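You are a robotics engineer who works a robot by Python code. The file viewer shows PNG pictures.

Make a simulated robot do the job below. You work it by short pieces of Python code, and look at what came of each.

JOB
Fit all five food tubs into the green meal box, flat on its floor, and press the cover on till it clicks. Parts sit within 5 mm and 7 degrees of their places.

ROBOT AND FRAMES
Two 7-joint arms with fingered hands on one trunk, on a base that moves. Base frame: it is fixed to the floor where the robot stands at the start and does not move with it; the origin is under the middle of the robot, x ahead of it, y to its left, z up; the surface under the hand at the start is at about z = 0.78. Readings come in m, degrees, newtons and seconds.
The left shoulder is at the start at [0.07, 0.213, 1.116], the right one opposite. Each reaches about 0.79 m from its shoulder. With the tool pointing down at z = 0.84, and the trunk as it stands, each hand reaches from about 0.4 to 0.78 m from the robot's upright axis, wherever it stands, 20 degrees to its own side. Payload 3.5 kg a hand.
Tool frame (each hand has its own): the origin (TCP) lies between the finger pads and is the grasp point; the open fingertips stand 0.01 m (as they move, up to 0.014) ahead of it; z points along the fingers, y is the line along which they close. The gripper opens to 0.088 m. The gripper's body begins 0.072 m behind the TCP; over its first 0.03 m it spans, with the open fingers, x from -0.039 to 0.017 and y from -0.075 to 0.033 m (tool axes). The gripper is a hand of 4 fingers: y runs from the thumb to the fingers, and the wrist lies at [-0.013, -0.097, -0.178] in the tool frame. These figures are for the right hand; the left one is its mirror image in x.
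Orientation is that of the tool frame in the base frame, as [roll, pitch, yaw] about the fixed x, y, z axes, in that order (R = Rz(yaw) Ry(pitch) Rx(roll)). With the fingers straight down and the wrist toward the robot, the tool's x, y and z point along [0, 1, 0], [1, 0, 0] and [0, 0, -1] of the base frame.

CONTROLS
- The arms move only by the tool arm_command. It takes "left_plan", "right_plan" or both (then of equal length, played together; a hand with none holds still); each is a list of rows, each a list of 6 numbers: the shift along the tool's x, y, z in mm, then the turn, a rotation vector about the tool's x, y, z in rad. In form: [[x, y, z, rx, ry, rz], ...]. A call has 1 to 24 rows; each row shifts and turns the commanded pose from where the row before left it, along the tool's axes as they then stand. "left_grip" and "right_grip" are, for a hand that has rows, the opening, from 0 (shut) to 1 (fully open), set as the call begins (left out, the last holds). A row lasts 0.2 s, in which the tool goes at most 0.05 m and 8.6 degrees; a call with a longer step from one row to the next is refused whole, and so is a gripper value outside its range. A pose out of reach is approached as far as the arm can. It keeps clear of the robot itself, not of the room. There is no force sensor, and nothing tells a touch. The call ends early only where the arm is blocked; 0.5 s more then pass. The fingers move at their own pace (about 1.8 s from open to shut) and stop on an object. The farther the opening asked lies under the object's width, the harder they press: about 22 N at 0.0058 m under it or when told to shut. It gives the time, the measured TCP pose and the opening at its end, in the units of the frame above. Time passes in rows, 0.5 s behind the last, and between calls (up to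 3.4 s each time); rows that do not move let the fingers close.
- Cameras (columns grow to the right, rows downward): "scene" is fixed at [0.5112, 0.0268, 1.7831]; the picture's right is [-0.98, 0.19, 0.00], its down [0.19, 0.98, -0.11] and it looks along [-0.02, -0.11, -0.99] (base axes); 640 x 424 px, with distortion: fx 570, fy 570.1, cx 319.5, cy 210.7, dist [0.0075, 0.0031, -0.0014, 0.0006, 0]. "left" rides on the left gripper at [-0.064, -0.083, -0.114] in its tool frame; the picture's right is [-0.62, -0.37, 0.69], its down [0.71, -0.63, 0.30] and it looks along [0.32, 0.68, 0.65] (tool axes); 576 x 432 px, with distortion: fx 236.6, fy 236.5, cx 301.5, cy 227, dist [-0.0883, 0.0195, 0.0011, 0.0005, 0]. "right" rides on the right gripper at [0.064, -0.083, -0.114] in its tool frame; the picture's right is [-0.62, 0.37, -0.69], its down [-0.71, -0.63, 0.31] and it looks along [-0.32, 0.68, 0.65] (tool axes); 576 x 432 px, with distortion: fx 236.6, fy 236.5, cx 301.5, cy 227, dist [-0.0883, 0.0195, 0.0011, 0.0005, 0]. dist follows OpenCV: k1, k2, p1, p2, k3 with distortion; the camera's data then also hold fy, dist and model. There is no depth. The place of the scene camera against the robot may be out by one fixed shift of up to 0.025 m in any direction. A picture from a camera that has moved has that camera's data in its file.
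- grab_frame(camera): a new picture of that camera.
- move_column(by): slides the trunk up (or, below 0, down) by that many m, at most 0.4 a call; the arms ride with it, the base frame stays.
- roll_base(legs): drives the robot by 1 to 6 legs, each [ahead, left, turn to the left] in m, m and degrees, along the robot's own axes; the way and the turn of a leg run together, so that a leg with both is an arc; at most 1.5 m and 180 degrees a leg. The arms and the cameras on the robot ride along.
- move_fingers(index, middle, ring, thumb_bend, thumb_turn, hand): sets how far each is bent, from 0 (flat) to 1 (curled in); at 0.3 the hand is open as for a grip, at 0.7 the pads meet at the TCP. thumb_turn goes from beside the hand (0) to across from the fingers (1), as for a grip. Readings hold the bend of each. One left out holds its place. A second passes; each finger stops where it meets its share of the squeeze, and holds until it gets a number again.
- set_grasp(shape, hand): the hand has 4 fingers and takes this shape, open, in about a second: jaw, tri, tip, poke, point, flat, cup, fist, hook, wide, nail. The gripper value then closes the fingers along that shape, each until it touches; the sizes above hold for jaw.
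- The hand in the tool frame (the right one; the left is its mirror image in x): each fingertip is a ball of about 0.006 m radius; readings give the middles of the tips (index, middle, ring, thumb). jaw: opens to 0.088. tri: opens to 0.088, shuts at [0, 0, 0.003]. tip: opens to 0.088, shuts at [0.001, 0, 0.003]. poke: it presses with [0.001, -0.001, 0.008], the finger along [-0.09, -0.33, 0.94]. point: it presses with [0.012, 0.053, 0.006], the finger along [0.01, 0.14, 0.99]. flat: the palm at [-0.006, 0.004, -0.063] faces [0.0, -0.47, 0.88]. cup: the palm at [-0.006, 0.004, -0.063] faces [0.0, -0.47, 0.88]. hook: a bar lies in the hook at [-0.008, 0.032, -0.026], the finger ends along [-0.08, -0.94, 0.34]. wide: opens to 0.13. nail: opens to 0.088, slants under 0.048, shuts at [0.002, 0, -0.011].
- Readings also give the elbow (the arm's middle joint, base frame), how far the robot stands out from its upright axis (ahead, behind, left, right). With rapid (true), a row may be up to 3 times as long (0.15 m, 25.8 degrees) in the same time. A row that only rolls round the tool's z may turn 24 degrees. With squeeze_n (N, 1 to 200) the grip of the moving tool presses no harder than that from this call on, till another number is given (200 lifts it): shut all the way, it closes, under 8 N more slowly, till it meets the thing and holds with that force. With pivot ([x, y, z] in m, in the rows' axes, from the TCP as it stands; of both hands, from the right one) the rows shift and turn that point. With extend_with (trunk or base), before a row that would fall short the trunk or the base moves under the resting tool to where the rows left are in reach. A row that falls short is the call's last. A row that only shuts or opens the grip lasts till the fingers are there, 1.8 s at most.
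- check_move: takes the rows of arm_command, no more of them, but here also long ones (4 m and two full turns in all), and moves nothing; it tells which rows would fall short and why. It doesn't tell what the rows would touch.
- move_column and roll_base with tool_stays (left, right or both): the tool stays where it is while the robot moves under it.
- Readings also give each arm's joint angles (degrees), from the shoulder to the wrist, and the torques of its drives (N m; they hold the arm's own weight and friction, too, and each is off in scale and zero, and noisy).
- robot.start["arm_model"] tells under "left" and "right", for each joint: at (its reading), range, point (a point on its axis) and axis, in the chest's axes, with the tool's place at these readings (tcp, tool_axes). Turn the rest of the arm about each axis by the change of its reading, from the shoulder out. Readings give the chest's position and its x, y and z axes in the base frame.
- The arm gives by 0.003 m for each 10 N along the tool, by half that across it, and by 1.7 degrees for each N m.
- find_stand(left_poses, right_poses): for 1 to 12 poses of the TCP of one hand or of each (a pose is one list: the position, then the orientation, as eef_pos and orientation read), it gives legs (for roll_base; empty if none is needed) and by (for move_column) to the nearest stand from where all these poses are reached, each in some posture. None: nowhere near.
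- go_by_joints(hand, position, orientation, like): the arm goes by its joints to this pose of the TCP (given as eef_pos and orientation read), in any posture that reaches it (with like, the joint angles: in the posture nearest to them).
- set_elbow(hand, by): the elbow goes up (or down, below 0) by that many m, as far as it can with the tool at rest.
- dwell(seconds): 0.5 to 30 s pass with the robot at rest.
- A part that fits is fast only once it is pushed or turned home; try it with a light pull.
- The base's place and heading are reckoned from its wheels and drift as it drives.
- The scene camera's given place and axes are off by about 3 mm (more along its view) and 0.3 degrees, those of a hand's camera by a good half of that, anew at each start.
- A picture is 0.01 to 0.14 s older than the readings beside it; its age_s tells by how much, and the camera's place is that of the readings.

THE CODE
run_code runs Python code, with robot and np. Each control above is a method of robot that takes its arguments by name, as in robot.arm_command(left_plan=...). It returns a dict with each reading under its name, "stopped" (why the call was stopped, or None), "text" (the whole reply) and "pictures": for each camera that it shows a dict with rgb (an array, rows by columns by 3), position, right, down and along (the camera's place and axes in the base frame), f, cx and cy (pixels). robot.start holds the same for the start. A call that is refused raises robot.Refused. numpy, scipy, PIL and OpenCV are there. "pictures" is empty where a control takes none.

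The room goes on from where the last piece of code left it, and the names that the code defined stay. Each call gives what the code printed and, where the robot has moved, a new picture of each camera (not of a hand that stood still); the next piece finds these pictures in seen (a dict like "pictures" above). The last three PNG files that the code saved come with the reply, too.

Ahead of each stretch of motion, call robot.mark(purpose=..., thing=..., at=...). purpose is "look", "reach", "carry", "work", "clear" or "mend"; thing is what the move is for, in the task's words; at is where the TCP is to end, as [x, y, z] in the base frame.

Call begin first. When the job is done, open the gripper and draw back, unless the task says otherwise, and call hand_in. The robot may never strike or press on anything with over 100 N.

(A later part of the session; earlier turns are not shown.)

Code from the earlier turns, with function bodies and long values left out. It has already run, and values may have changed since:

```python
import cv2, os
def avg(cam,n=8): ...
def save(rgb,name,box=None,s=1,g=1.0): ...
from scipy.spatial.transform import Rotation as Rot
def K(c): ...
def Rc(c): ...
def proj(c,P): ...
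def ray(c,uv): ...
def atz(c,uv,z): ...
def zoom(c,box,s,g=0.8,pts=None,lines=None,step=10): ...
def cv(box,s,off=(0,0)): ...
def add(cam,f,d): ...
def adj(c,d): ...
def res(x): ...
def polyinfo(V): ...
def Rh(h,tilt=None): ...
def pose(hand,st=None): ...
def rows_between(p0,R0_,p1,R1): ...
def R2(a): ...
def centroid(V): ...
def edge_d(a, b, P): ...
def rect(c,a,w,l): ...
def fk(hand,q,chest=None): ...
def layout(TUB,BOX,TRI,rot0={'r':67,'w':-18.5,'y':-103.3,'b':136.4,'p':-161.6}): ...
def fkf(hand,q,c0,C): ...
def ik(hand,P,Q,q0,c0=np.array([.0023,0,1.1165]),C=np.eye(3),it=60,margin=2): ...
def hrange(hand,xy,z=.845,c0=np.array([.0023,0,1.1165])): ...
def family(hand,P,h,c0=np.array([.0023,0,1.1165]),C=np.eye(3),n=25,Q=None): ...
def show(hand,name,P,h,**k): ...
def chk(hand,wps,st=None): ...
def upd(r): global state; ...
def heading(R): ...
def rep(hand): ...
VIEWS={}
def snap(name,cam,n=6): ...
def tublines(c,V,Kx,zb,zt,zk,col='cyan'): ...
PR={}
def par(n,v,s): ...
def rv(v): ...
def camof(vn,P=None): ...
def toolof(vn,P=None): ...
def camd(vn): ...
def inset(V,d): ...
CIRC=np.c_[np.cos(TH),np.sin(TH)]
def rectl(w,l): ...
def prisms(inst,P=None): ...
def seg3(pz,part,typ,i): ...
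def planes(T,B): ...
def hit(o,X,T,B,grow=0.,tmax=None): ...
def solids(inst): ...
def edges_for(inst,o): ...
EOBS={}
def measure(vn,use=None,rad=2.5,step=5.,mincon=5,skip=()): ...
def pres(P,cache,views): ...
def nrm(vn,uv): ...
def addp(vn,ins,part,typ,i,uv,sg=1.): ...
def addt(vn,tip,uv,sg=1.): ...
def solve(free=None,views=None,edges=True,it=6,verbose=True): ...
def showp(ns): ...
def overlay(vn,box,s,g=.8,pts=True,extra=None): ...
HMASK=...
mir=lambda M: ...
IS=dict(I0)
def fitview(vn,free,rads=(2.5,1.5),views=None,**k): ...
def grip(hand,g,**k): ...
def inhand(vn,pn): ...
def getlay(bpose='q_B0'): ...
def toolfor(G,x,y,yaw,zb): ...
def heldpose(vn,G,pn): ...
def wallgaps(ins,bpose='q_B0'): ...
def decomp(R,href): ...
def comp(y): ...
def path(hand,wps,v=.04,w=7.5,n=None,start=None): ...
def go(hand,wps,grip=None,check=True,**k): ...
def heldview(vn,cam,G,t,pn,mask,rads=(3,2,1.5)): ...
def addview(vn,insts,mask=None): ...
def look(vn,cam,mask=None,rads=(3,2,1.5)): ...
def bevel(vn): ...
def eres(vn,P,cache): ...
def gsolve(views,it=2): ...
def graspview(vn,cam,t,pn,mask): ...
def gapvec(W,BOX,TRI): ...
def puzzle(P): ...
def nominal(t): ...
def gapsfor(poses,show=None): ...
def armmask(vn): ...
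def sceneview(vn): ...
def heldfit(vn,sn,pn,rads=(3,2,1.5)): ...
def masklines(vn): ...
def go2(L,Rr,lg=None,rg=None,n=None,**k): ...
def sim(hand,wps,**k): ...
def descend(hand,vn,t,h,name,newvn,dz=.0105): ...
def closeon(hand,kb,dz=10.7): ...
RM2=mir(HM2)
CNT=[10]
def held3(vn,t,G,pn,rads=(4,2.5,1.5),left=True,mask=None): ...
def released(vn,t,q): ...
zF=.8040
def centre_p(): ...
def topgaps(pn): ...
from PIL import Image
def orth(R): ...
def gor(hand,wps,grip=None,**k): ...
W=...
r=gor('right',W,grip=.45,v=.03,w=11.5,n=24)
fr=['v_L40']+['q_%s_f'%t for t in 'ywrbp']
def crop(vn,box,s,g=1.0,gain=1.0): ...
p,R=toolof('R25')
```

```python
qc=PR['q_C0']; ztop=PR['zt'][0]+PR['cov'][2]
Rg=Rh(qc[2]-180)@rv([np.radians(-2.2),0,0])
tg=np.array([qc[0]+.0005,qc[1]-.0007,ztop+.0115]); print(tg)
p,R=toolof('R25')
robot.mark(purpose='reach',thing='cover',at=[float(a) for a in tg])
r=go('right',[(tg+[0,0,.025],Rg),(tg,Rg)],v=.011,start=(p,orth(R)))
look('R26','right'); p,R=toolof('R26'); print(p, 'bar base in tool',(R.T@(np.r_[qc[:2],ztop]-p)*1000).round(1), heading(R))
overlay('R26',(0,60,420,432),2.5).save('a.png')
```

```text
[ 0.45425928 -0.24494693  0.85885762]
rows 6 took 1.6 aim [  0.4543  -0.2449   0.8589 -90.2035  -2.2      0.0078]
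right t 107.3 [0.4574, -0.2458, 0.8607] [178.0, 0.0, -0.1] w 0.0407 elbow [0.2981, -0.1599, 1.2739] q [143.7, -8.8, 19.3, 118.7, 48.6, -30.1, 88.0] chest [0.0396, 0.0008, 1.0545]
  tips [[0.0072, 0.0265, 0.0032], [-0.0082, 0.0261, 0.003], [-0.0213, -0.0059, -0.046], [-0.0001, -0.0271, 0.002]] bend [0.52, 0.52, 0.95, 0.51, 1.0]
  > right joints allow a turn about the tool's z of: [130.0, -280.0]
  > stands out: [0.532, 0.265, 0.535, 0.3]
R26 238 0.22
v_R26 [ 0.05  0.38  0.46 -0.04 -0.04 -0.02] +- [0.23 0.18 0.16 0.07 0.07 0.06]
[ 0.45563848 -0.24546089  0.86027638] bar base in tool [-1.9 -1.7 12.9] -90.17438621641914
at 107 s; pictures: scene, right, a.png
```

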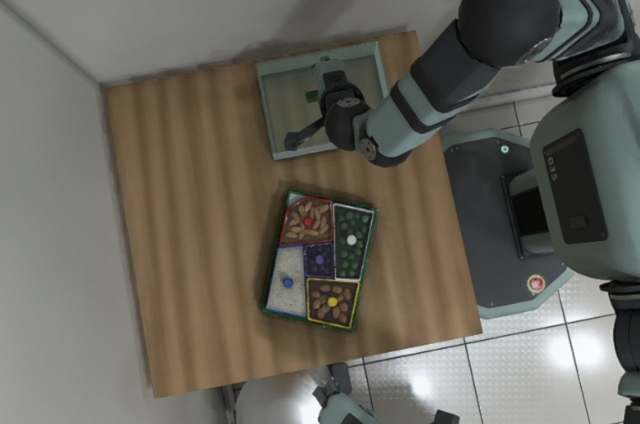

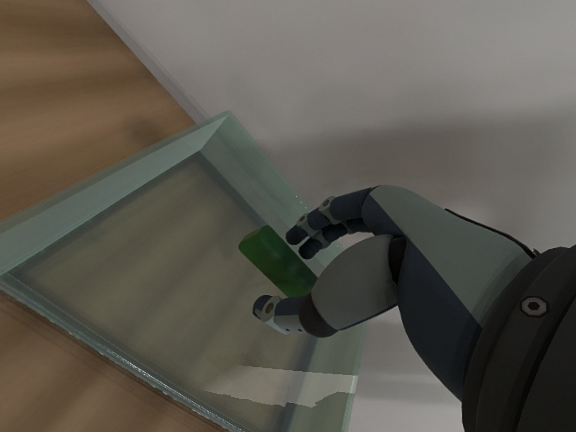

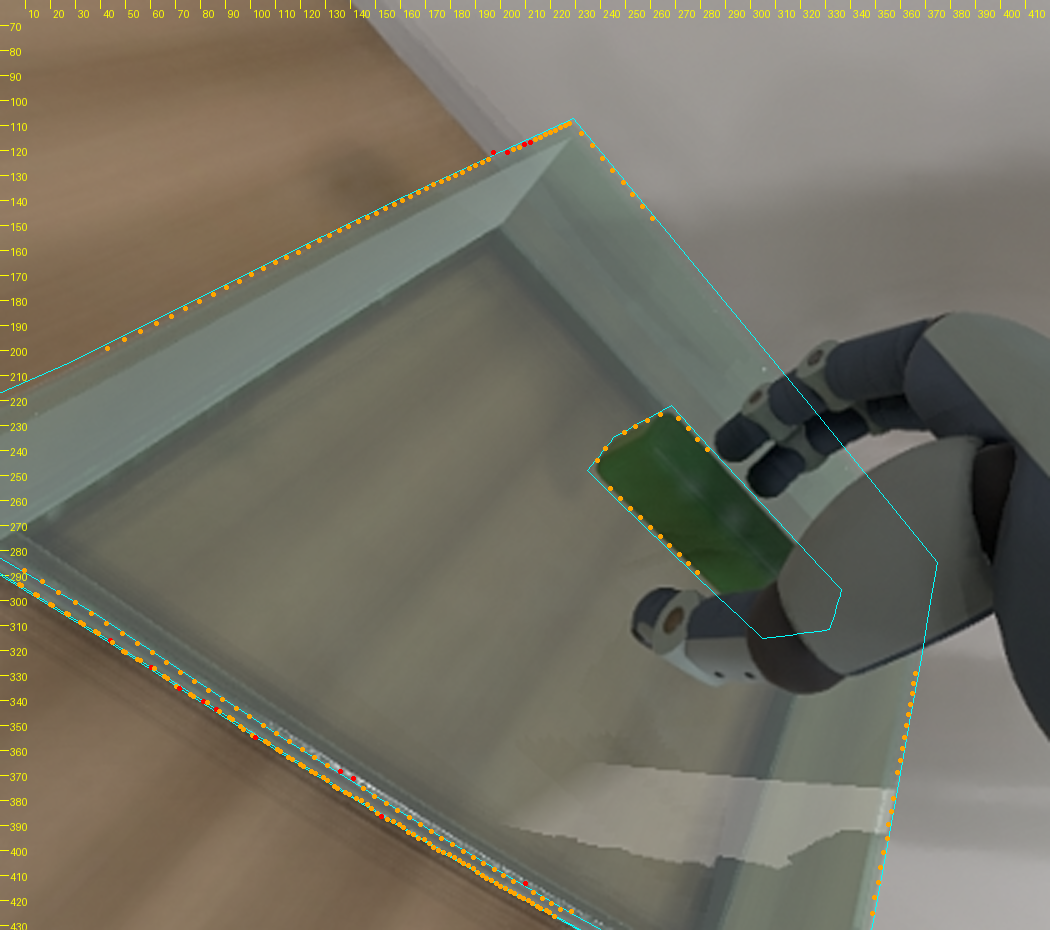

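```python
robot.mark(purpose='reach',thing='cover',at=[float(a) for a in tg])
r=upd(robot.arm_command(right_plan=[[-1.3,-0.7,1.6,0,0,0]]+[[0]*6]*4,right_grip=0,squeeze_n=30)); rep('right'); print(r['stopped'])
def inhandC(vn,pn):
    p,R=toolof(vn); R=orth(R); q=PR[pn]; Ro=rv(np.radians([q[4],q[5],0]))@rv([0,0,np.radians(q[2])]); t=np.array([q[0],q[1],q[3]])
    kb=t+Ro[:,2]*PR['cov'][2]
    print('tool',p.round(4),Rot.from_matrix(R).as_euler('xyz',degrees=True).round(2),'bar base in tool',(R.T@(kb-p)*1000).round(1),'axis in tool (deg)',np.degrees(R.T@Ro[:,2])[:2].round(2),'yaw-heading',round(q[2]-heading(R),2))
    return R.T@(t-p),R.T@Ro
snap('R27','right'); par('q_C1',[*PR['q_C0'],PR['zt'][0],0,0],[.01,.01,10,.0007,1,1]); IS['C']=('C','q_C1')
addview('R27',IS.values(),RM2); sceneview('S41')
for rad in(3,2,1.5):
    measure('R27',rad=rad); measure('S41',rad=1.6,use=['C']); solve(free=['v_R27','q_C1'],views=['R27','S41'],it=2,verbose=False)
showp(['v_R27','q_C1']); GC=inhandC('R27','q_C1')
overlay('R27',(0,60,420,432),2.5).save('a.png')
```

```text
right t 108.7 [0.4553, -0.2449, 0.8581] [178.0, 0.0, -0.1] w 0.0134 elbow [0.2981, -0.1599, 1.2739] q [143.5, -8.9, 19.5, 118.9, 48.6, -29.9, 88.4] chest [0.0396, 0.0008, 1.0545]
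  tips [[0.0085, 0.0119, 0.0026], [-0.0073, 0.0119, 0.0033], [-0.0213, -0.0059, -0.046], [0.0002, -0.0134, 0.0033]] bend [0.65, 0.65, 0.95, 0.64, 1.0]
None
v_R27 [ 0.55  0.74  0.53 -0.   -0.02 -0.03] +- [0.5  0.44 0.57 0.12 0.12 0.12]
q_C1 [ 453.19 -244.08   89.76  779.37    0.1    -0.03] +- [0.48 0.39 0.14 0.55 0.14 0.15]
tool [ 0.4538 -0.2444  0.8584] [177.89   0.02  -0.16] bar base in tool [-0.6 -0.6 11.6] axis in tool (deg) [-0.05  2.21] yaw-heading 179.92
at 109 s; pictures: scene, right, a.png
```

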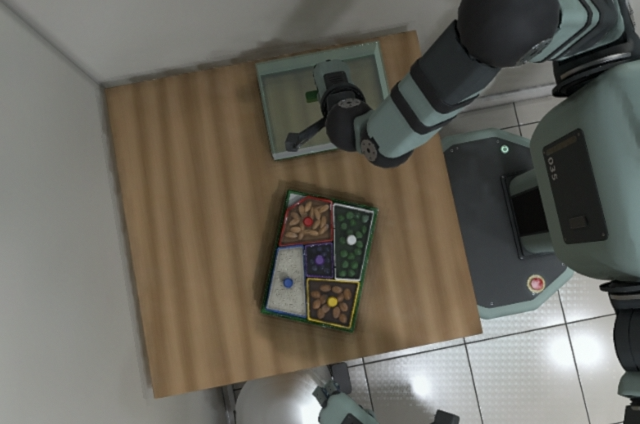

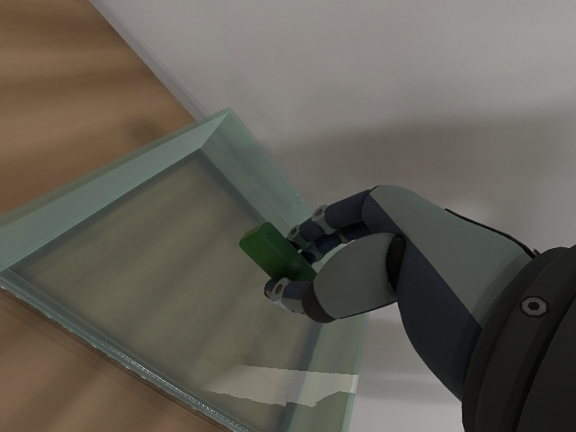

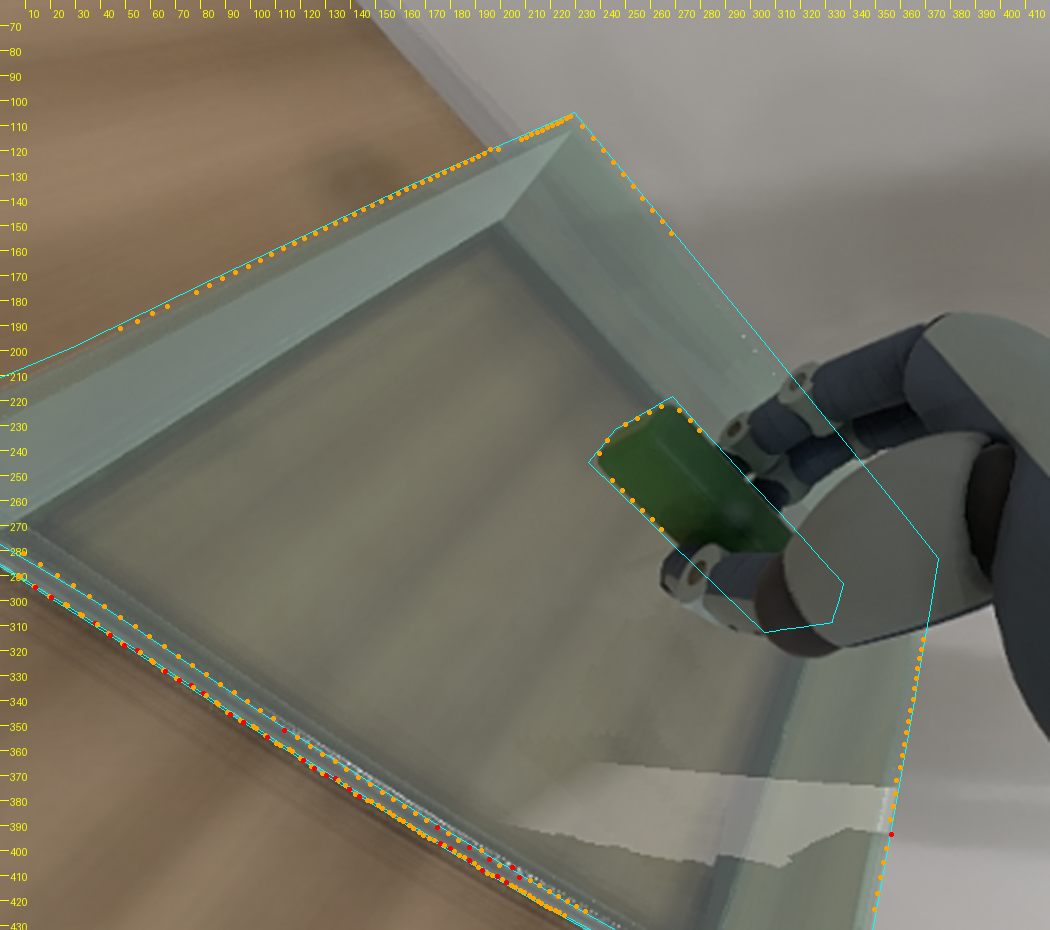

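```python
p,R=toolof('R27'); R=orth(R)
robot.mark(purpose='carry',thing='cover',at=[.5174,.024,.885])
r=go('right',[(p+[0,0.001,.012],R),(p+[0.001,.006,.068],R)],v=.014,start=(p,R))
snap('R28','right'); addview('R28',[],RM2); 
def heldC(vn,G,pn,rads=(5,3,2,1.5),left=True,scene=True):
    CNT[0]+=1; sn='S%d'%CNT[0]; ln='LL%d'%CNT[0]
    snap(vn,'right'); addview(vn,[],RM2); heldpose(vn,G,pn); IS['C']=('C',pn); addview(vn,IS.values(),RM2); sceneview(sn)
    vs=[vn,sn]; fr=['v_'+vn,pn]
    if left:
        snap(ln,'left'); addview(ln,IS.values(),HMASK); VIEWS[ln]['mask']=HMASK+armmask(ln); vs.append(ln); fr.append('v_'+ln)
    for rad in rads:
        measure(vn,rad=rad); measure(sn,rad=min(rad,1.8),use=['C'])
        if left: measure(ln,rad=min(rad,2.5))
        solve(free=fr,views=vs,it=2,verbose=False)
    print([(v,len(EOBS[v]['sig']),np.median(np.abs(eres(v,PR,{}))).round(2)) for v in vs if v in EOBS]); showp(fr)
    return inhandC(vn,pn),sn,ln
CNT[0]=50
GC2,sn,ln=heldC('R28',GC,'q_C2')
overlay('R28',(0,60,420,432),2.5).save('a.png'); overlay(ln,(250,0,576,250),3).save('b.png')
```

```text
rows 7 took 1.8 aim [  0.4548  -0.2384   0.9264 -90.1585  -2.1075   0.0276]
right t 110.5 [0.4552, -0.2389, 0.9264] [178.0, 0.0, -0.1] w 0.008 elbow [0.26, -0.154, 1.3059] q [154.3, -9.2, 20.4, 117.6, 50.6, -39.6, 80.6] chest [0.0396, 0.0008, 1.0545]
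  tips [[0.0082, 0.0093, 0.0028], [-0.0092, 0.0094, 0.0031], [-0.0211, -0.0044, -0.0549], [-0.0005, -0.0112, 0.0016]] bend [0.66, 0.67, 1.0, 0.65, 1.0]
  > right joints allow a turn about the tool's z of: [130.0, -280.0]
  > stands out: [0.532, 0.265, 0.535, 0.282]
[('R28', 235, np.float64(0.33)), ('S51', 48, np.float64(0.3)), ('LL51', 343, np.float64(0.18))]
v_R28 [ 0.71  0.91  0.82  0.03 -0.05 -0.01] +- [0.43 0.43 0.38 0.12 0.12 0.12]
q_C2 [ 453.8  -237.46   88.86  847.04    0.88    0.52] +- [0.33 0.36 0.14 0.43 0.14 0.15]
v_LL51 [-0.38  0.02  0.79  0.02  0.09  0.03] +- [0.38 0.29 0.38 0.07 0.07 0.05]
tool [ 0.4554 -0.2385  0.9263] [178.     0.01  -0.13] bar base in tool [-1.  -0.4 11.9] axis in tool (deg) [0.51 2.88] yaw-heading 178.99
at 111 s; pictures: scene, right, a.png, b.png
```

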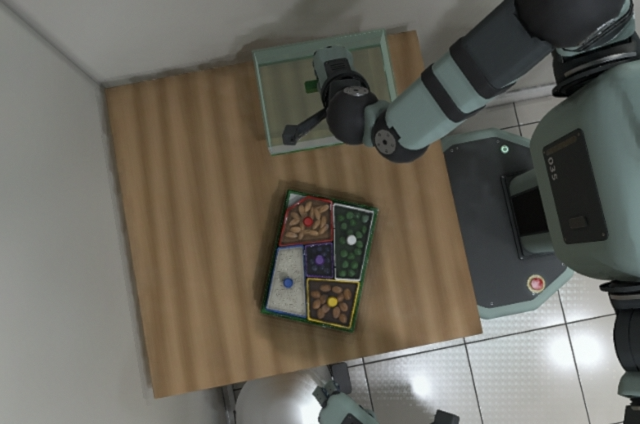

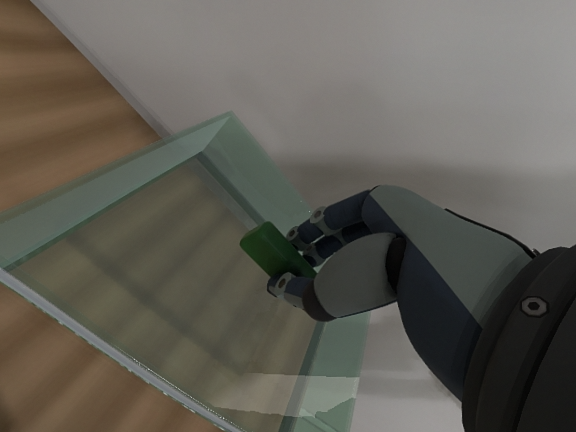

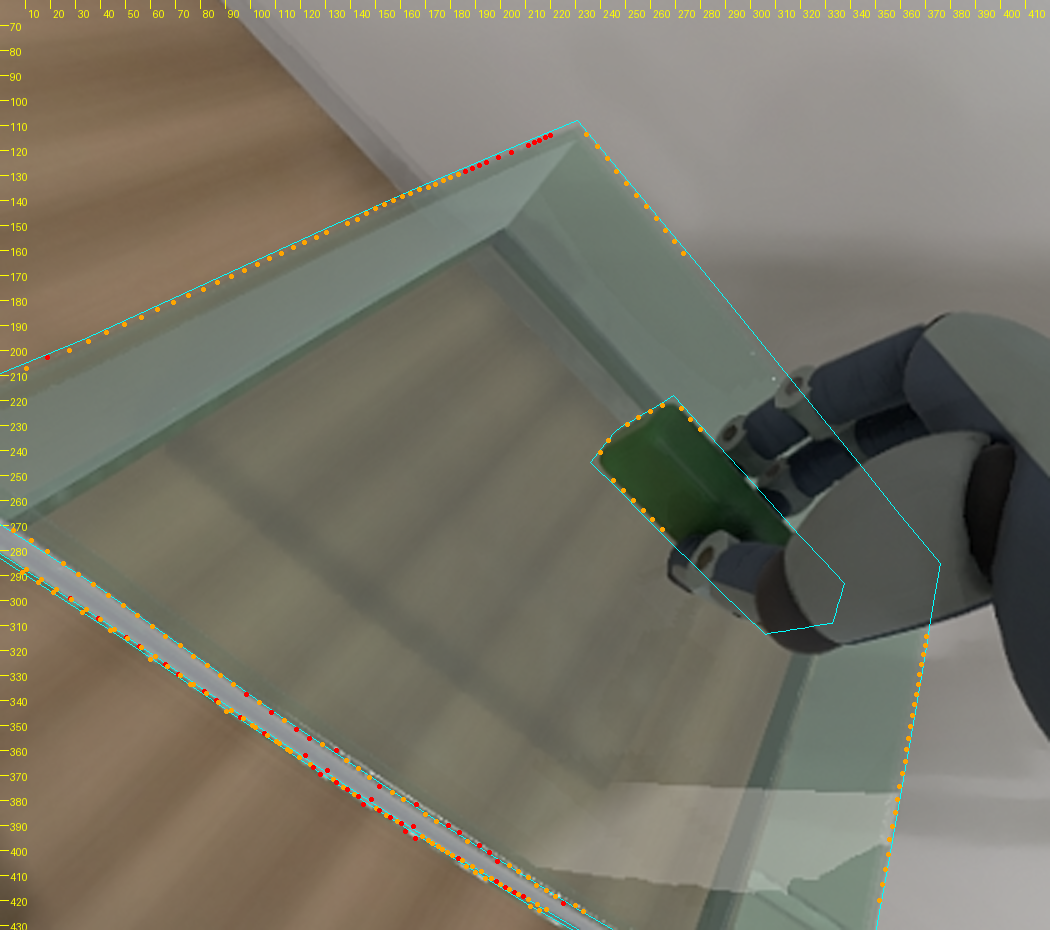

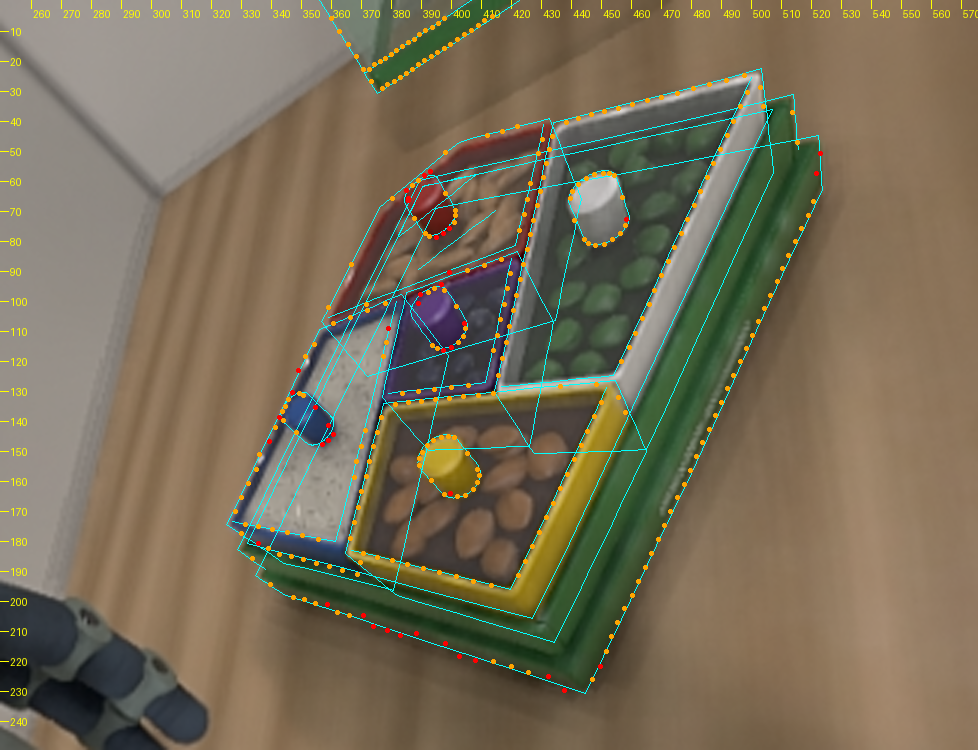

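```python
qB=PR['q_B0']
def toolC(G,zb,dx=0,dy=0,dyaw=0):
    p,R=toolfor(G,qB[0]+dx,qB[1]+dy,qB[2]+dyaw,zb); return p,orth(R)
pa,Ra=toolC(GC2,0.884); pb_,_=toolC(GC2,0.857); print(pa,pb_,heading(Ra))
p,R=toolof('R28'); R=orth(R)
def mid(h): return Rh(h)@Rh(heading(Ra)).T@Ra
W=[([.462,-.205,.958],mid(-84)),([.492,-.085,.967],mid(-52)),(pa,Ra),(pb_,Ra)]
rows,ps=path('right',W,start=(p,R),v=.024,w=5.5); print(ps.round(3))
robot.mark(purpose='carry',thing='cover',at=[float(a) for a in pb_])
r=go('right',W,start=(p,R),v=.024,w=5.5)
if r is not None:
    GC3,sn,ln=heldC('R29',GC2,'q_C3')
    overlay('R29',(0,60,420,432),2.5).save('a.png'); overlay(ln,(270,0,576,270),3.5).save('b.png'); overlay(sn,(235,165,405,355),5).save('c.png')
```

```text
[0.5175439  0.02483539 0.96331934] [0.5175439  0.02483539 0.93631934] -22.23265842327038
[[  0.457  -0.231   0.936 -88.929  -2.26   -0.196]
 [  0.46   -0.215   0.953 -86.032  -2.715  -0.608]
 [  0.465  -0.193   0.96  -81.412  -2.8    -1.002]
 [  0.47   -0.171   0.963 -75.972  -2.702  -1.312]
 [  0.475  -0.151   0.965 -70.522  -2.561  -1.556]
 [  0.48   -0.132   0.966 -65.071  -2.395  -1.762]
 [  0.485  -0.113   0.967 -59.62   -2.216  -1.946]
 [  0.49   -0.093   0.967 -54.168  -2.032  -2.115]
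 [  0.495  -0.073   0.967 -48.716  -1.838  -2.272]
 [  0.5    -0.053   0.967 -43.265  -1.612  -2.41 ]
 [  0.504  -0.033   0.967 -37.814  -1.368  -2.536]
 [  0.509  -0.012   0.966 -32.364  -1.113  -2.656]
 [  0.514   0.008   0.965 -26.914  -0.85   -2.77 ]
 [  0.518   0.025   0.96  -22.22   -0.617  -2.865]
 [  0.518   0.025   0.943 -22.22   -0.617  -2.865]
 [  0.518   0.025   0.936 -22.22   -0.617  -2.865]]
rows 16 took 4.2 aim [  0.5175   0.0248   0.9363 -22.2197  -0.6167  -2.865 ]
right t 114.7 [0.5183, 0.0234, 0.9353] [177.1, -0.5, 67.7] w 0.0081 elbow [0.287, -0.1126, 1.2687] q [143.5, -14.3, 55.5, 99.2, 63.1, -14.1, 37.3] chest [0.0386, 0.002, 1.0552]
  tips [[0.004, 0.0102, 0.0031], [-0.0098, 0.009, 0.0036], [-0.0215, -0.0032, -0.0553], [-0.0024, -0.0106, 0.0022]] bend [0.67, 0.68, 1.0, 0.65, 1.0]
  > right joints allow a turn about the tool's z of: [0.0, -230.0]
  > stands out: [0.532, 0.265, 0.536, 0.276]
[('R29', 219, np.float64(0.35)), ('S52', 49, np.float64(0.42)), ('LL52', 290, np.float64(0.28))]
v_R29 [ 2.08  1.11 -0.42  0.03 -0.01 -0.23] +- [0.36 0.39 0.43 0.1  0.09 0.09]
q_C3 [516.1   20.39 155.44 856.75  -1.32   0.36] +- [0.18 0.27 0.09 0.43 0.12 0.11]
v_LL52 [-1.25 -0.1   0.85  0.04  0.03  0.16] +- [0.46 0.44 0.54 0.08 0.09 0.07]
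tool [0.5178 0.0238 0.9355] [177.14  -0.47  67.5 ] bar base in tool [-2.3 -1.  11.3] axis in tool (deg) [1.83 2.68] yaw-heading 177.96
at 115 s; pictures: scene, right, a.png, b.png, c.png
```

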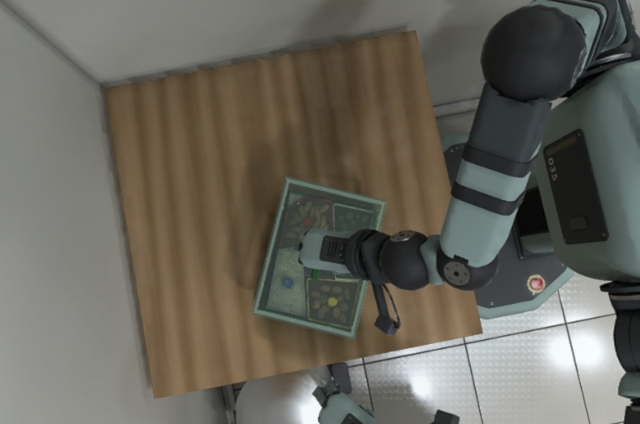

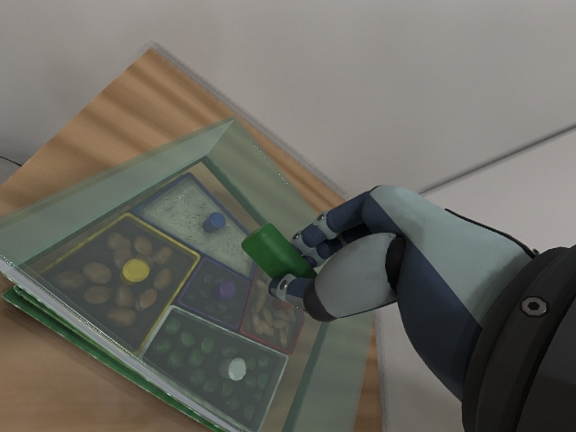

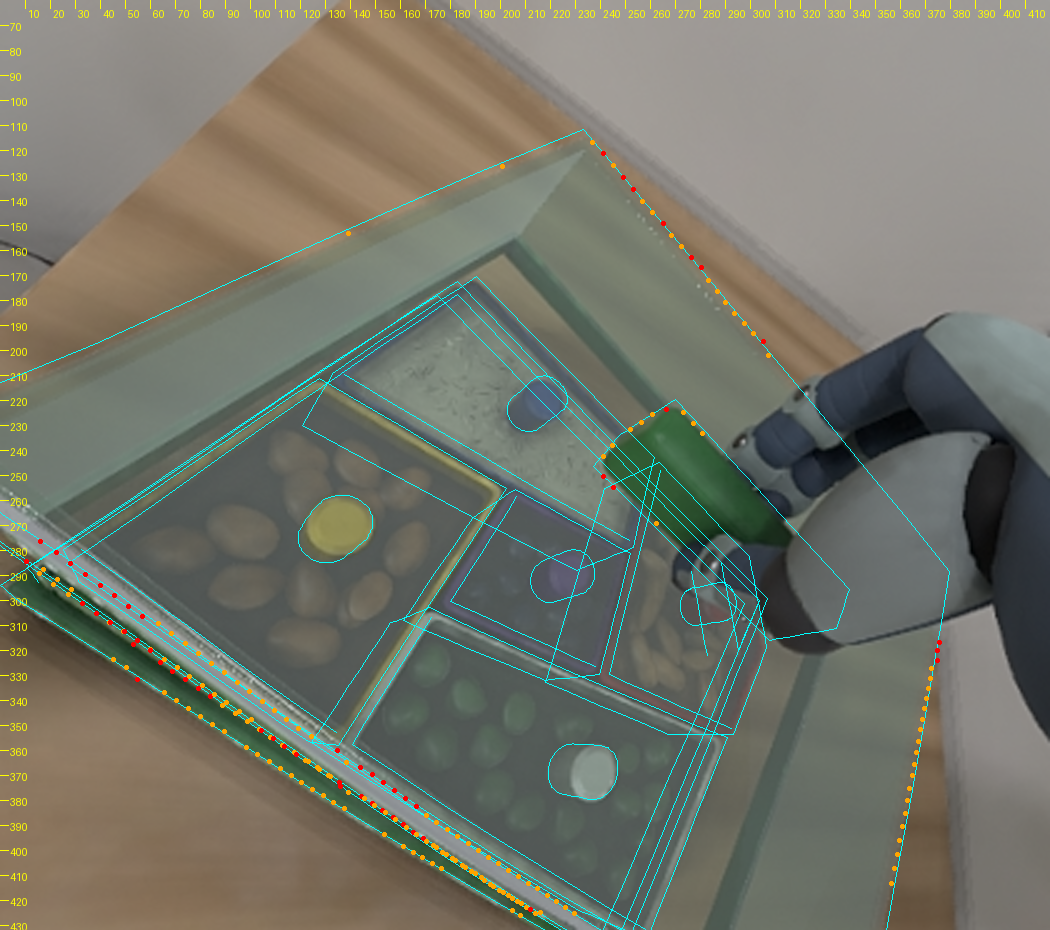

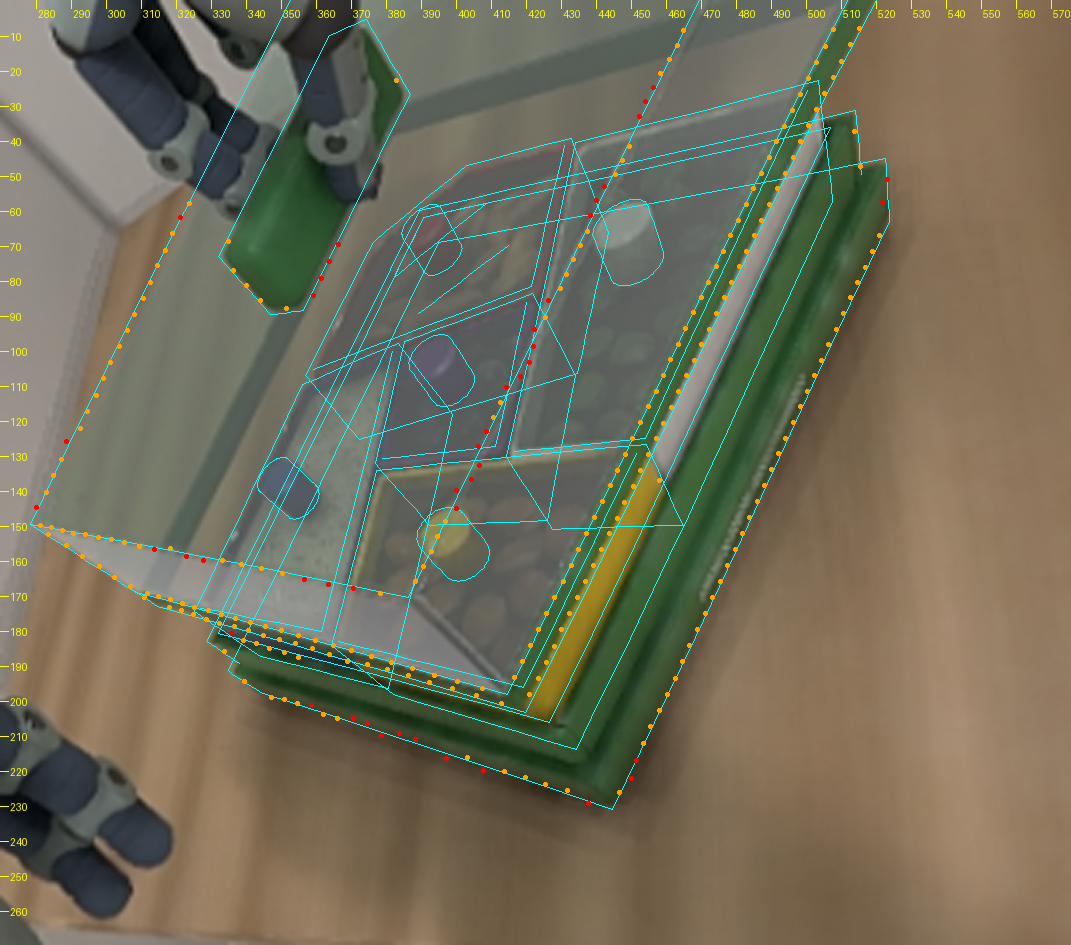

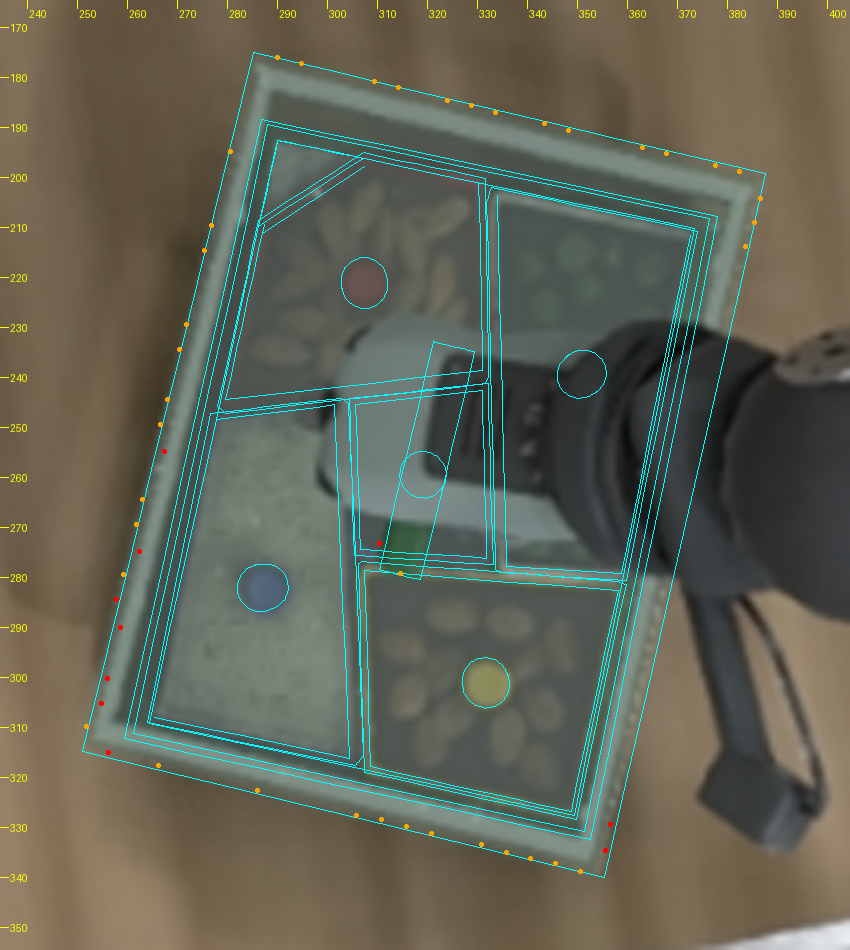

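```python
def rel(pn):
    q=PR[pn]; d=(q[:2]-qB[:2])*1000; a=np.radians(qB[2]); u=np.array([np.cos(a),np.sin(a)]); v=np.array([-u[1],u[0]])
    z=prisms(('C',pn))['band'][1][:,2] 
    print(pn,'d short %.2f d long %.2f dyaw %.2f z %.1f tilt'%(d@u,d@v,q[2]-qB[2],q[3]*1000),q[4:].round(2),'corner z',(np.minimum(prisms(('C',pn))['band'][0][:,2],z)*1000).round(1))
rel('q_C3'); q3=PR['q_C3'].copy()
# left + scene only
for rad in(2.5,1.5): measure(ln,rad=rad); measure(sn,rad=1.8,use=['C']); solve(free=['v_'+ln,'q_C3'],views=[ln,sn],it=3,verbose=False)
print(np.median(np.abs(eres(ln,PR,{}))),np.median(np.abs(eres(sn,PR,{})))); showp(['v_'+ln,'q_C3']); rel('q_C3')
for rad in(2.5,1.5): measure(ln,rad=rad); solve(free=['v_'+ln,'q_C3'],views=[ln],it=3,verbose=False)
print(np.median(np.abs(eres(ln,PR,{})))); showp(['v_'+ln,'q_C3']); rel('q_C3')
overlay(ln,(270,0,576,270),3.5).save('b.png')
crop('R29',(0,90,400,432),3,1.0,1.4).save('a.png'); crop(ln,(270,0,576,270),4,1.0,1.4).save('c.png')
print(list(PR.keys())[:30]); print(EOBS[ln].keys())
```

```text
q_C3 d short -0.23 d long 3.76 dyaw -1.34 z 856.7 tilt [-1.32  0.36] corner z [859.6 859.  853.9 854.5]
0.2033386085675347 0.1858703570076632
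v_LL52 [-0.18  0.18  0.41  0.    0.08 -0.  ] +- [0.5  0.47 0.63 0.09 0.1  0.08]
q_C3 [516.31  20.07 154.98 856.37  -1.51   0.53] +- [0.29 0.32 0.12 0.56 0.18 0.19]
q_C3 d short -0.56 d long 3.98 dyaw -1.79 z 856.4 tilt [-1.51  0.53] corner z [859.6 859.2 853.1 853.6]
0.21802119503251388
v_LL52 [-0.34  0.6   0.66 -0.03  0.06  0.01] +- [0.55 0.53 0.63 0.1  0.1  0.08]
q_C3 [515.93  20.7  154.94 857.17  -1.47   0.69] +- [0.34 0.4  0.13 0.66 0.19 0.19]
q_C3 d short 0.04 d long 3.55 dyaw -1.83 z 857.2 tilt [-1.47  0.69] corner z [860.2 860.2 854.1 854.1]
['zt', 'm_scene', 'm_left', 'm_right', 'tub', 'Vr', 'q_r0', 'Vw', 'q_w0', 'Vy', 'q_y0', 'Vb', 'q_b0', 'Vp', 'q_p0', 'box', 'q_B0', 'cov', 'q_C0', 'v_R0', 'v_L0', 'v_L1', 'v_L2', 'q_y1', 'v_L3', 'v_L4', 'q_y2', 'v_L5', 'v_L6', 'q_y3']
dict_keys(['keys', 'idx', 'd', 'uv', 'sig', 'sc', 'bco', 'bix'])
at 115 s; pictures: b.png, a.png, c.png
```

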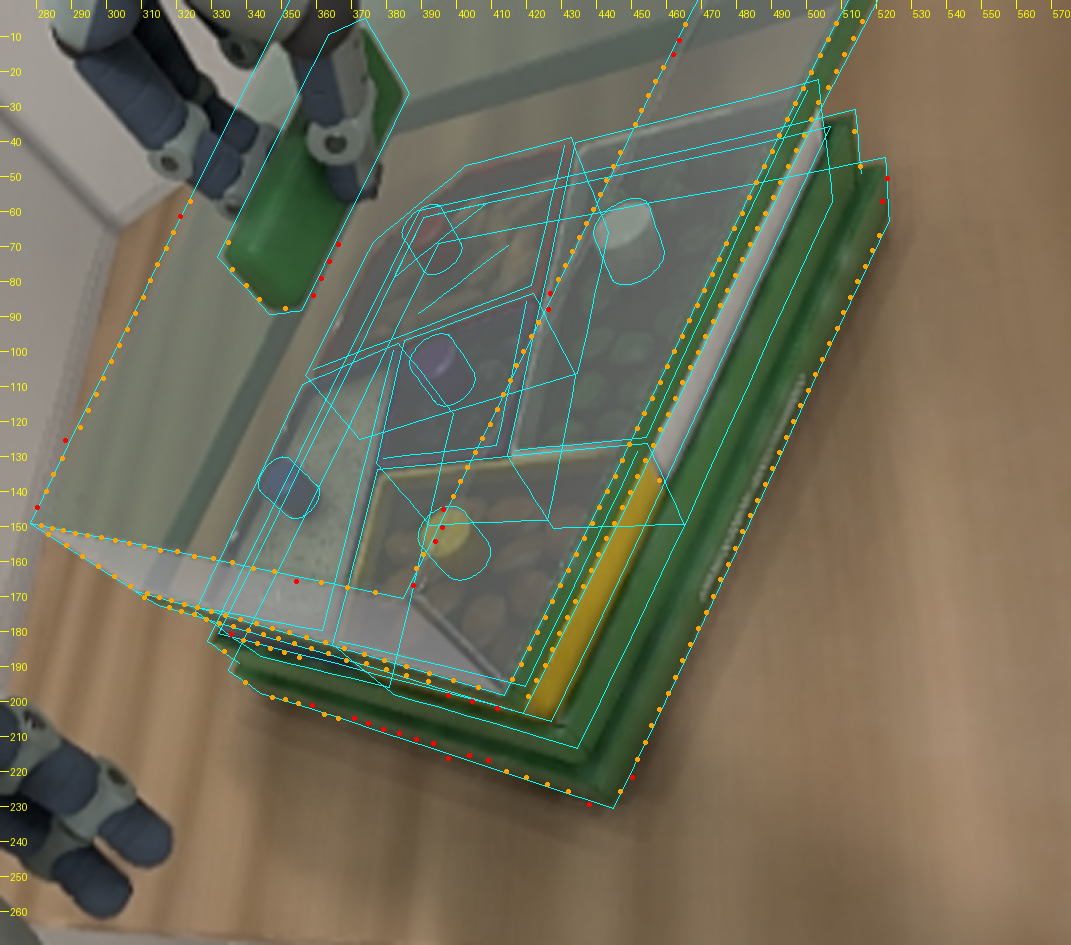

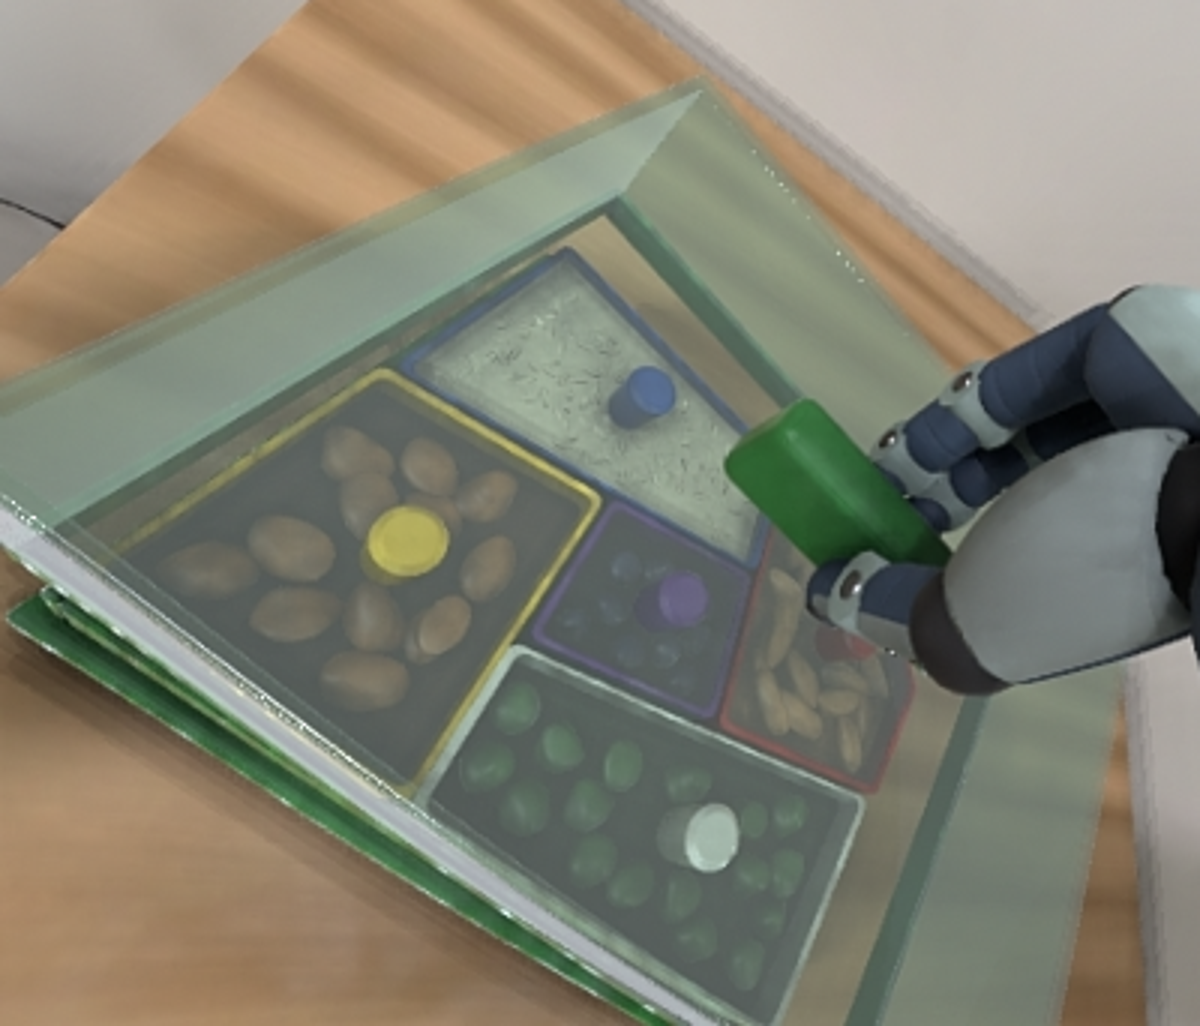

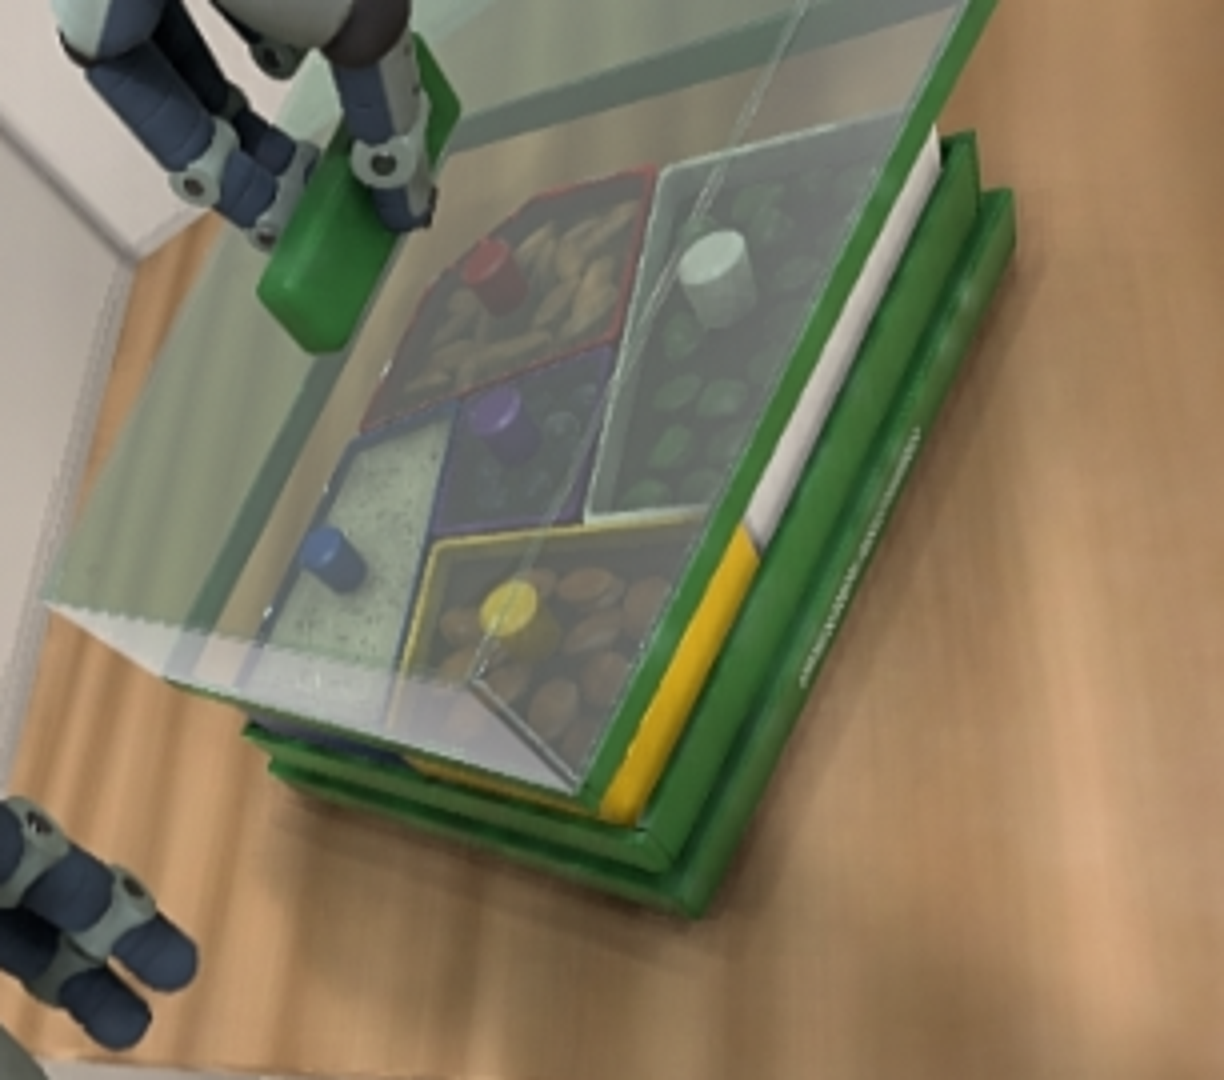

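```python
def covermask(vn,pn):
    c=camd(vn); P=prisms(('C',pn)); a,b=P['bar']; uv=proj(c,np.r_[a,b]); hull=cv2.convexHull(np.concatenate([u+CIRC*3 for u in uv]).astype(np.float32))[:,0].round().tolist()
    M=[hull]
    lo=P['band'][0] if P['band'][0][0,2]<P['band'][1][0,2] else P['band'][1]
    hi=P['shell'][0] if P['shell'][0][0,2]>P['shell'][1][0,2] else P['shell'][1]
    ctr=lo.mean(0)
    for i in range(4):
        j=(i+1)%4; pts=[]
        for s in np.linspace(0,1,12):
            for base,cc in((lo,ctr),(hi,hi.mean(0))):
                X=base[i]*(1-s)+base[j]*s; pts+= [X, X+(cc-X)/np.linalg.norm(cc-X)*.006]
        pts=np.array(pts); q=(pts-c['position'])@Rc(c).T; ok=(q[:,2]>.03)&(np.hypot(q[:,0],q[:,1])/q[:,2]<1.9)
        if ok.sum()>3:
            uv=proj(c,pts[ok]); M.append(cv2.convexHull(np.concatenate([u+CIRC*2 for u in uv]).astype(np.float32))[:,0].round().tolist())
    return M
def through(vn,pn,base,rads=(3,2,1.5)):
    V=VIEWS[vn]; V['insts']=[v for k,v in IS.items() if k!='C']; V['mask']=base+covermask(vn,pn)
    for rad in rads: measure(vn,rad=rad,mincon=4); solve(free=['v_'+vn],views=[vn],it=2,verbose=False)
    print('through',vn,len(EOBS[vn]['sig']),np.median(np.abs(eres(vn,PR,{}))).round(2)); showp(['v_'+vn])
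    im=overlay(vn,(0,90,400,432),2.5); V['insts']=list(IS.values()); V['mask']=base; return im
PR['v_R29'][:]=0
through('R29','q_C3',RM2).save('a.png')
for rad in(2.5,1.5,1.5):
    measure('R29',rad=rad,use=['C'],mincon=3); measure(ln,rad=1.5); measure(sn,rad=1.6,use=['C']); solve(free=['v_'+ln,'q_C3'],views=['R29',ln,sn],it=2,verbose=False)
print([(v,len(EOBS[v]['sig']),np.median(np.abs(eres(v,PR,{}))).round(2)) for v in('R29',ln,sn)]); rel('q_C3')
overlay('R29',(0,90,400,432),2.5).save('b.png'); GC3=inhandC('R29','q_C3')
```

```text
through R29 270 0.32
v_R29 [ 1.37  1.14 -0.29 -0.06 -0.17  0.02] +- [0.35 0.33 0.21 0.08 0.08 0.06]
[('R29', 213, np.float64(0.45)), ('LL52', 291, np.float64(0.27)), ('S52', 42, np.float64(0.3))]
q_C3 d short -0.63 d long 3.77 dyaw -1.76 z 857.1 tilt [-1.51  0.22] corner z [860.4 859.2 853.7 854.9]
tool [0.5178 0.024  0.9359] [176.95  -0.46  67.76] bar base in tool [-2.3 -0.9 11.4] axis in tool (deg) [1.93 2.68] yaw-heading 177.28
at 115 s; pictures: a.png, b.png
```

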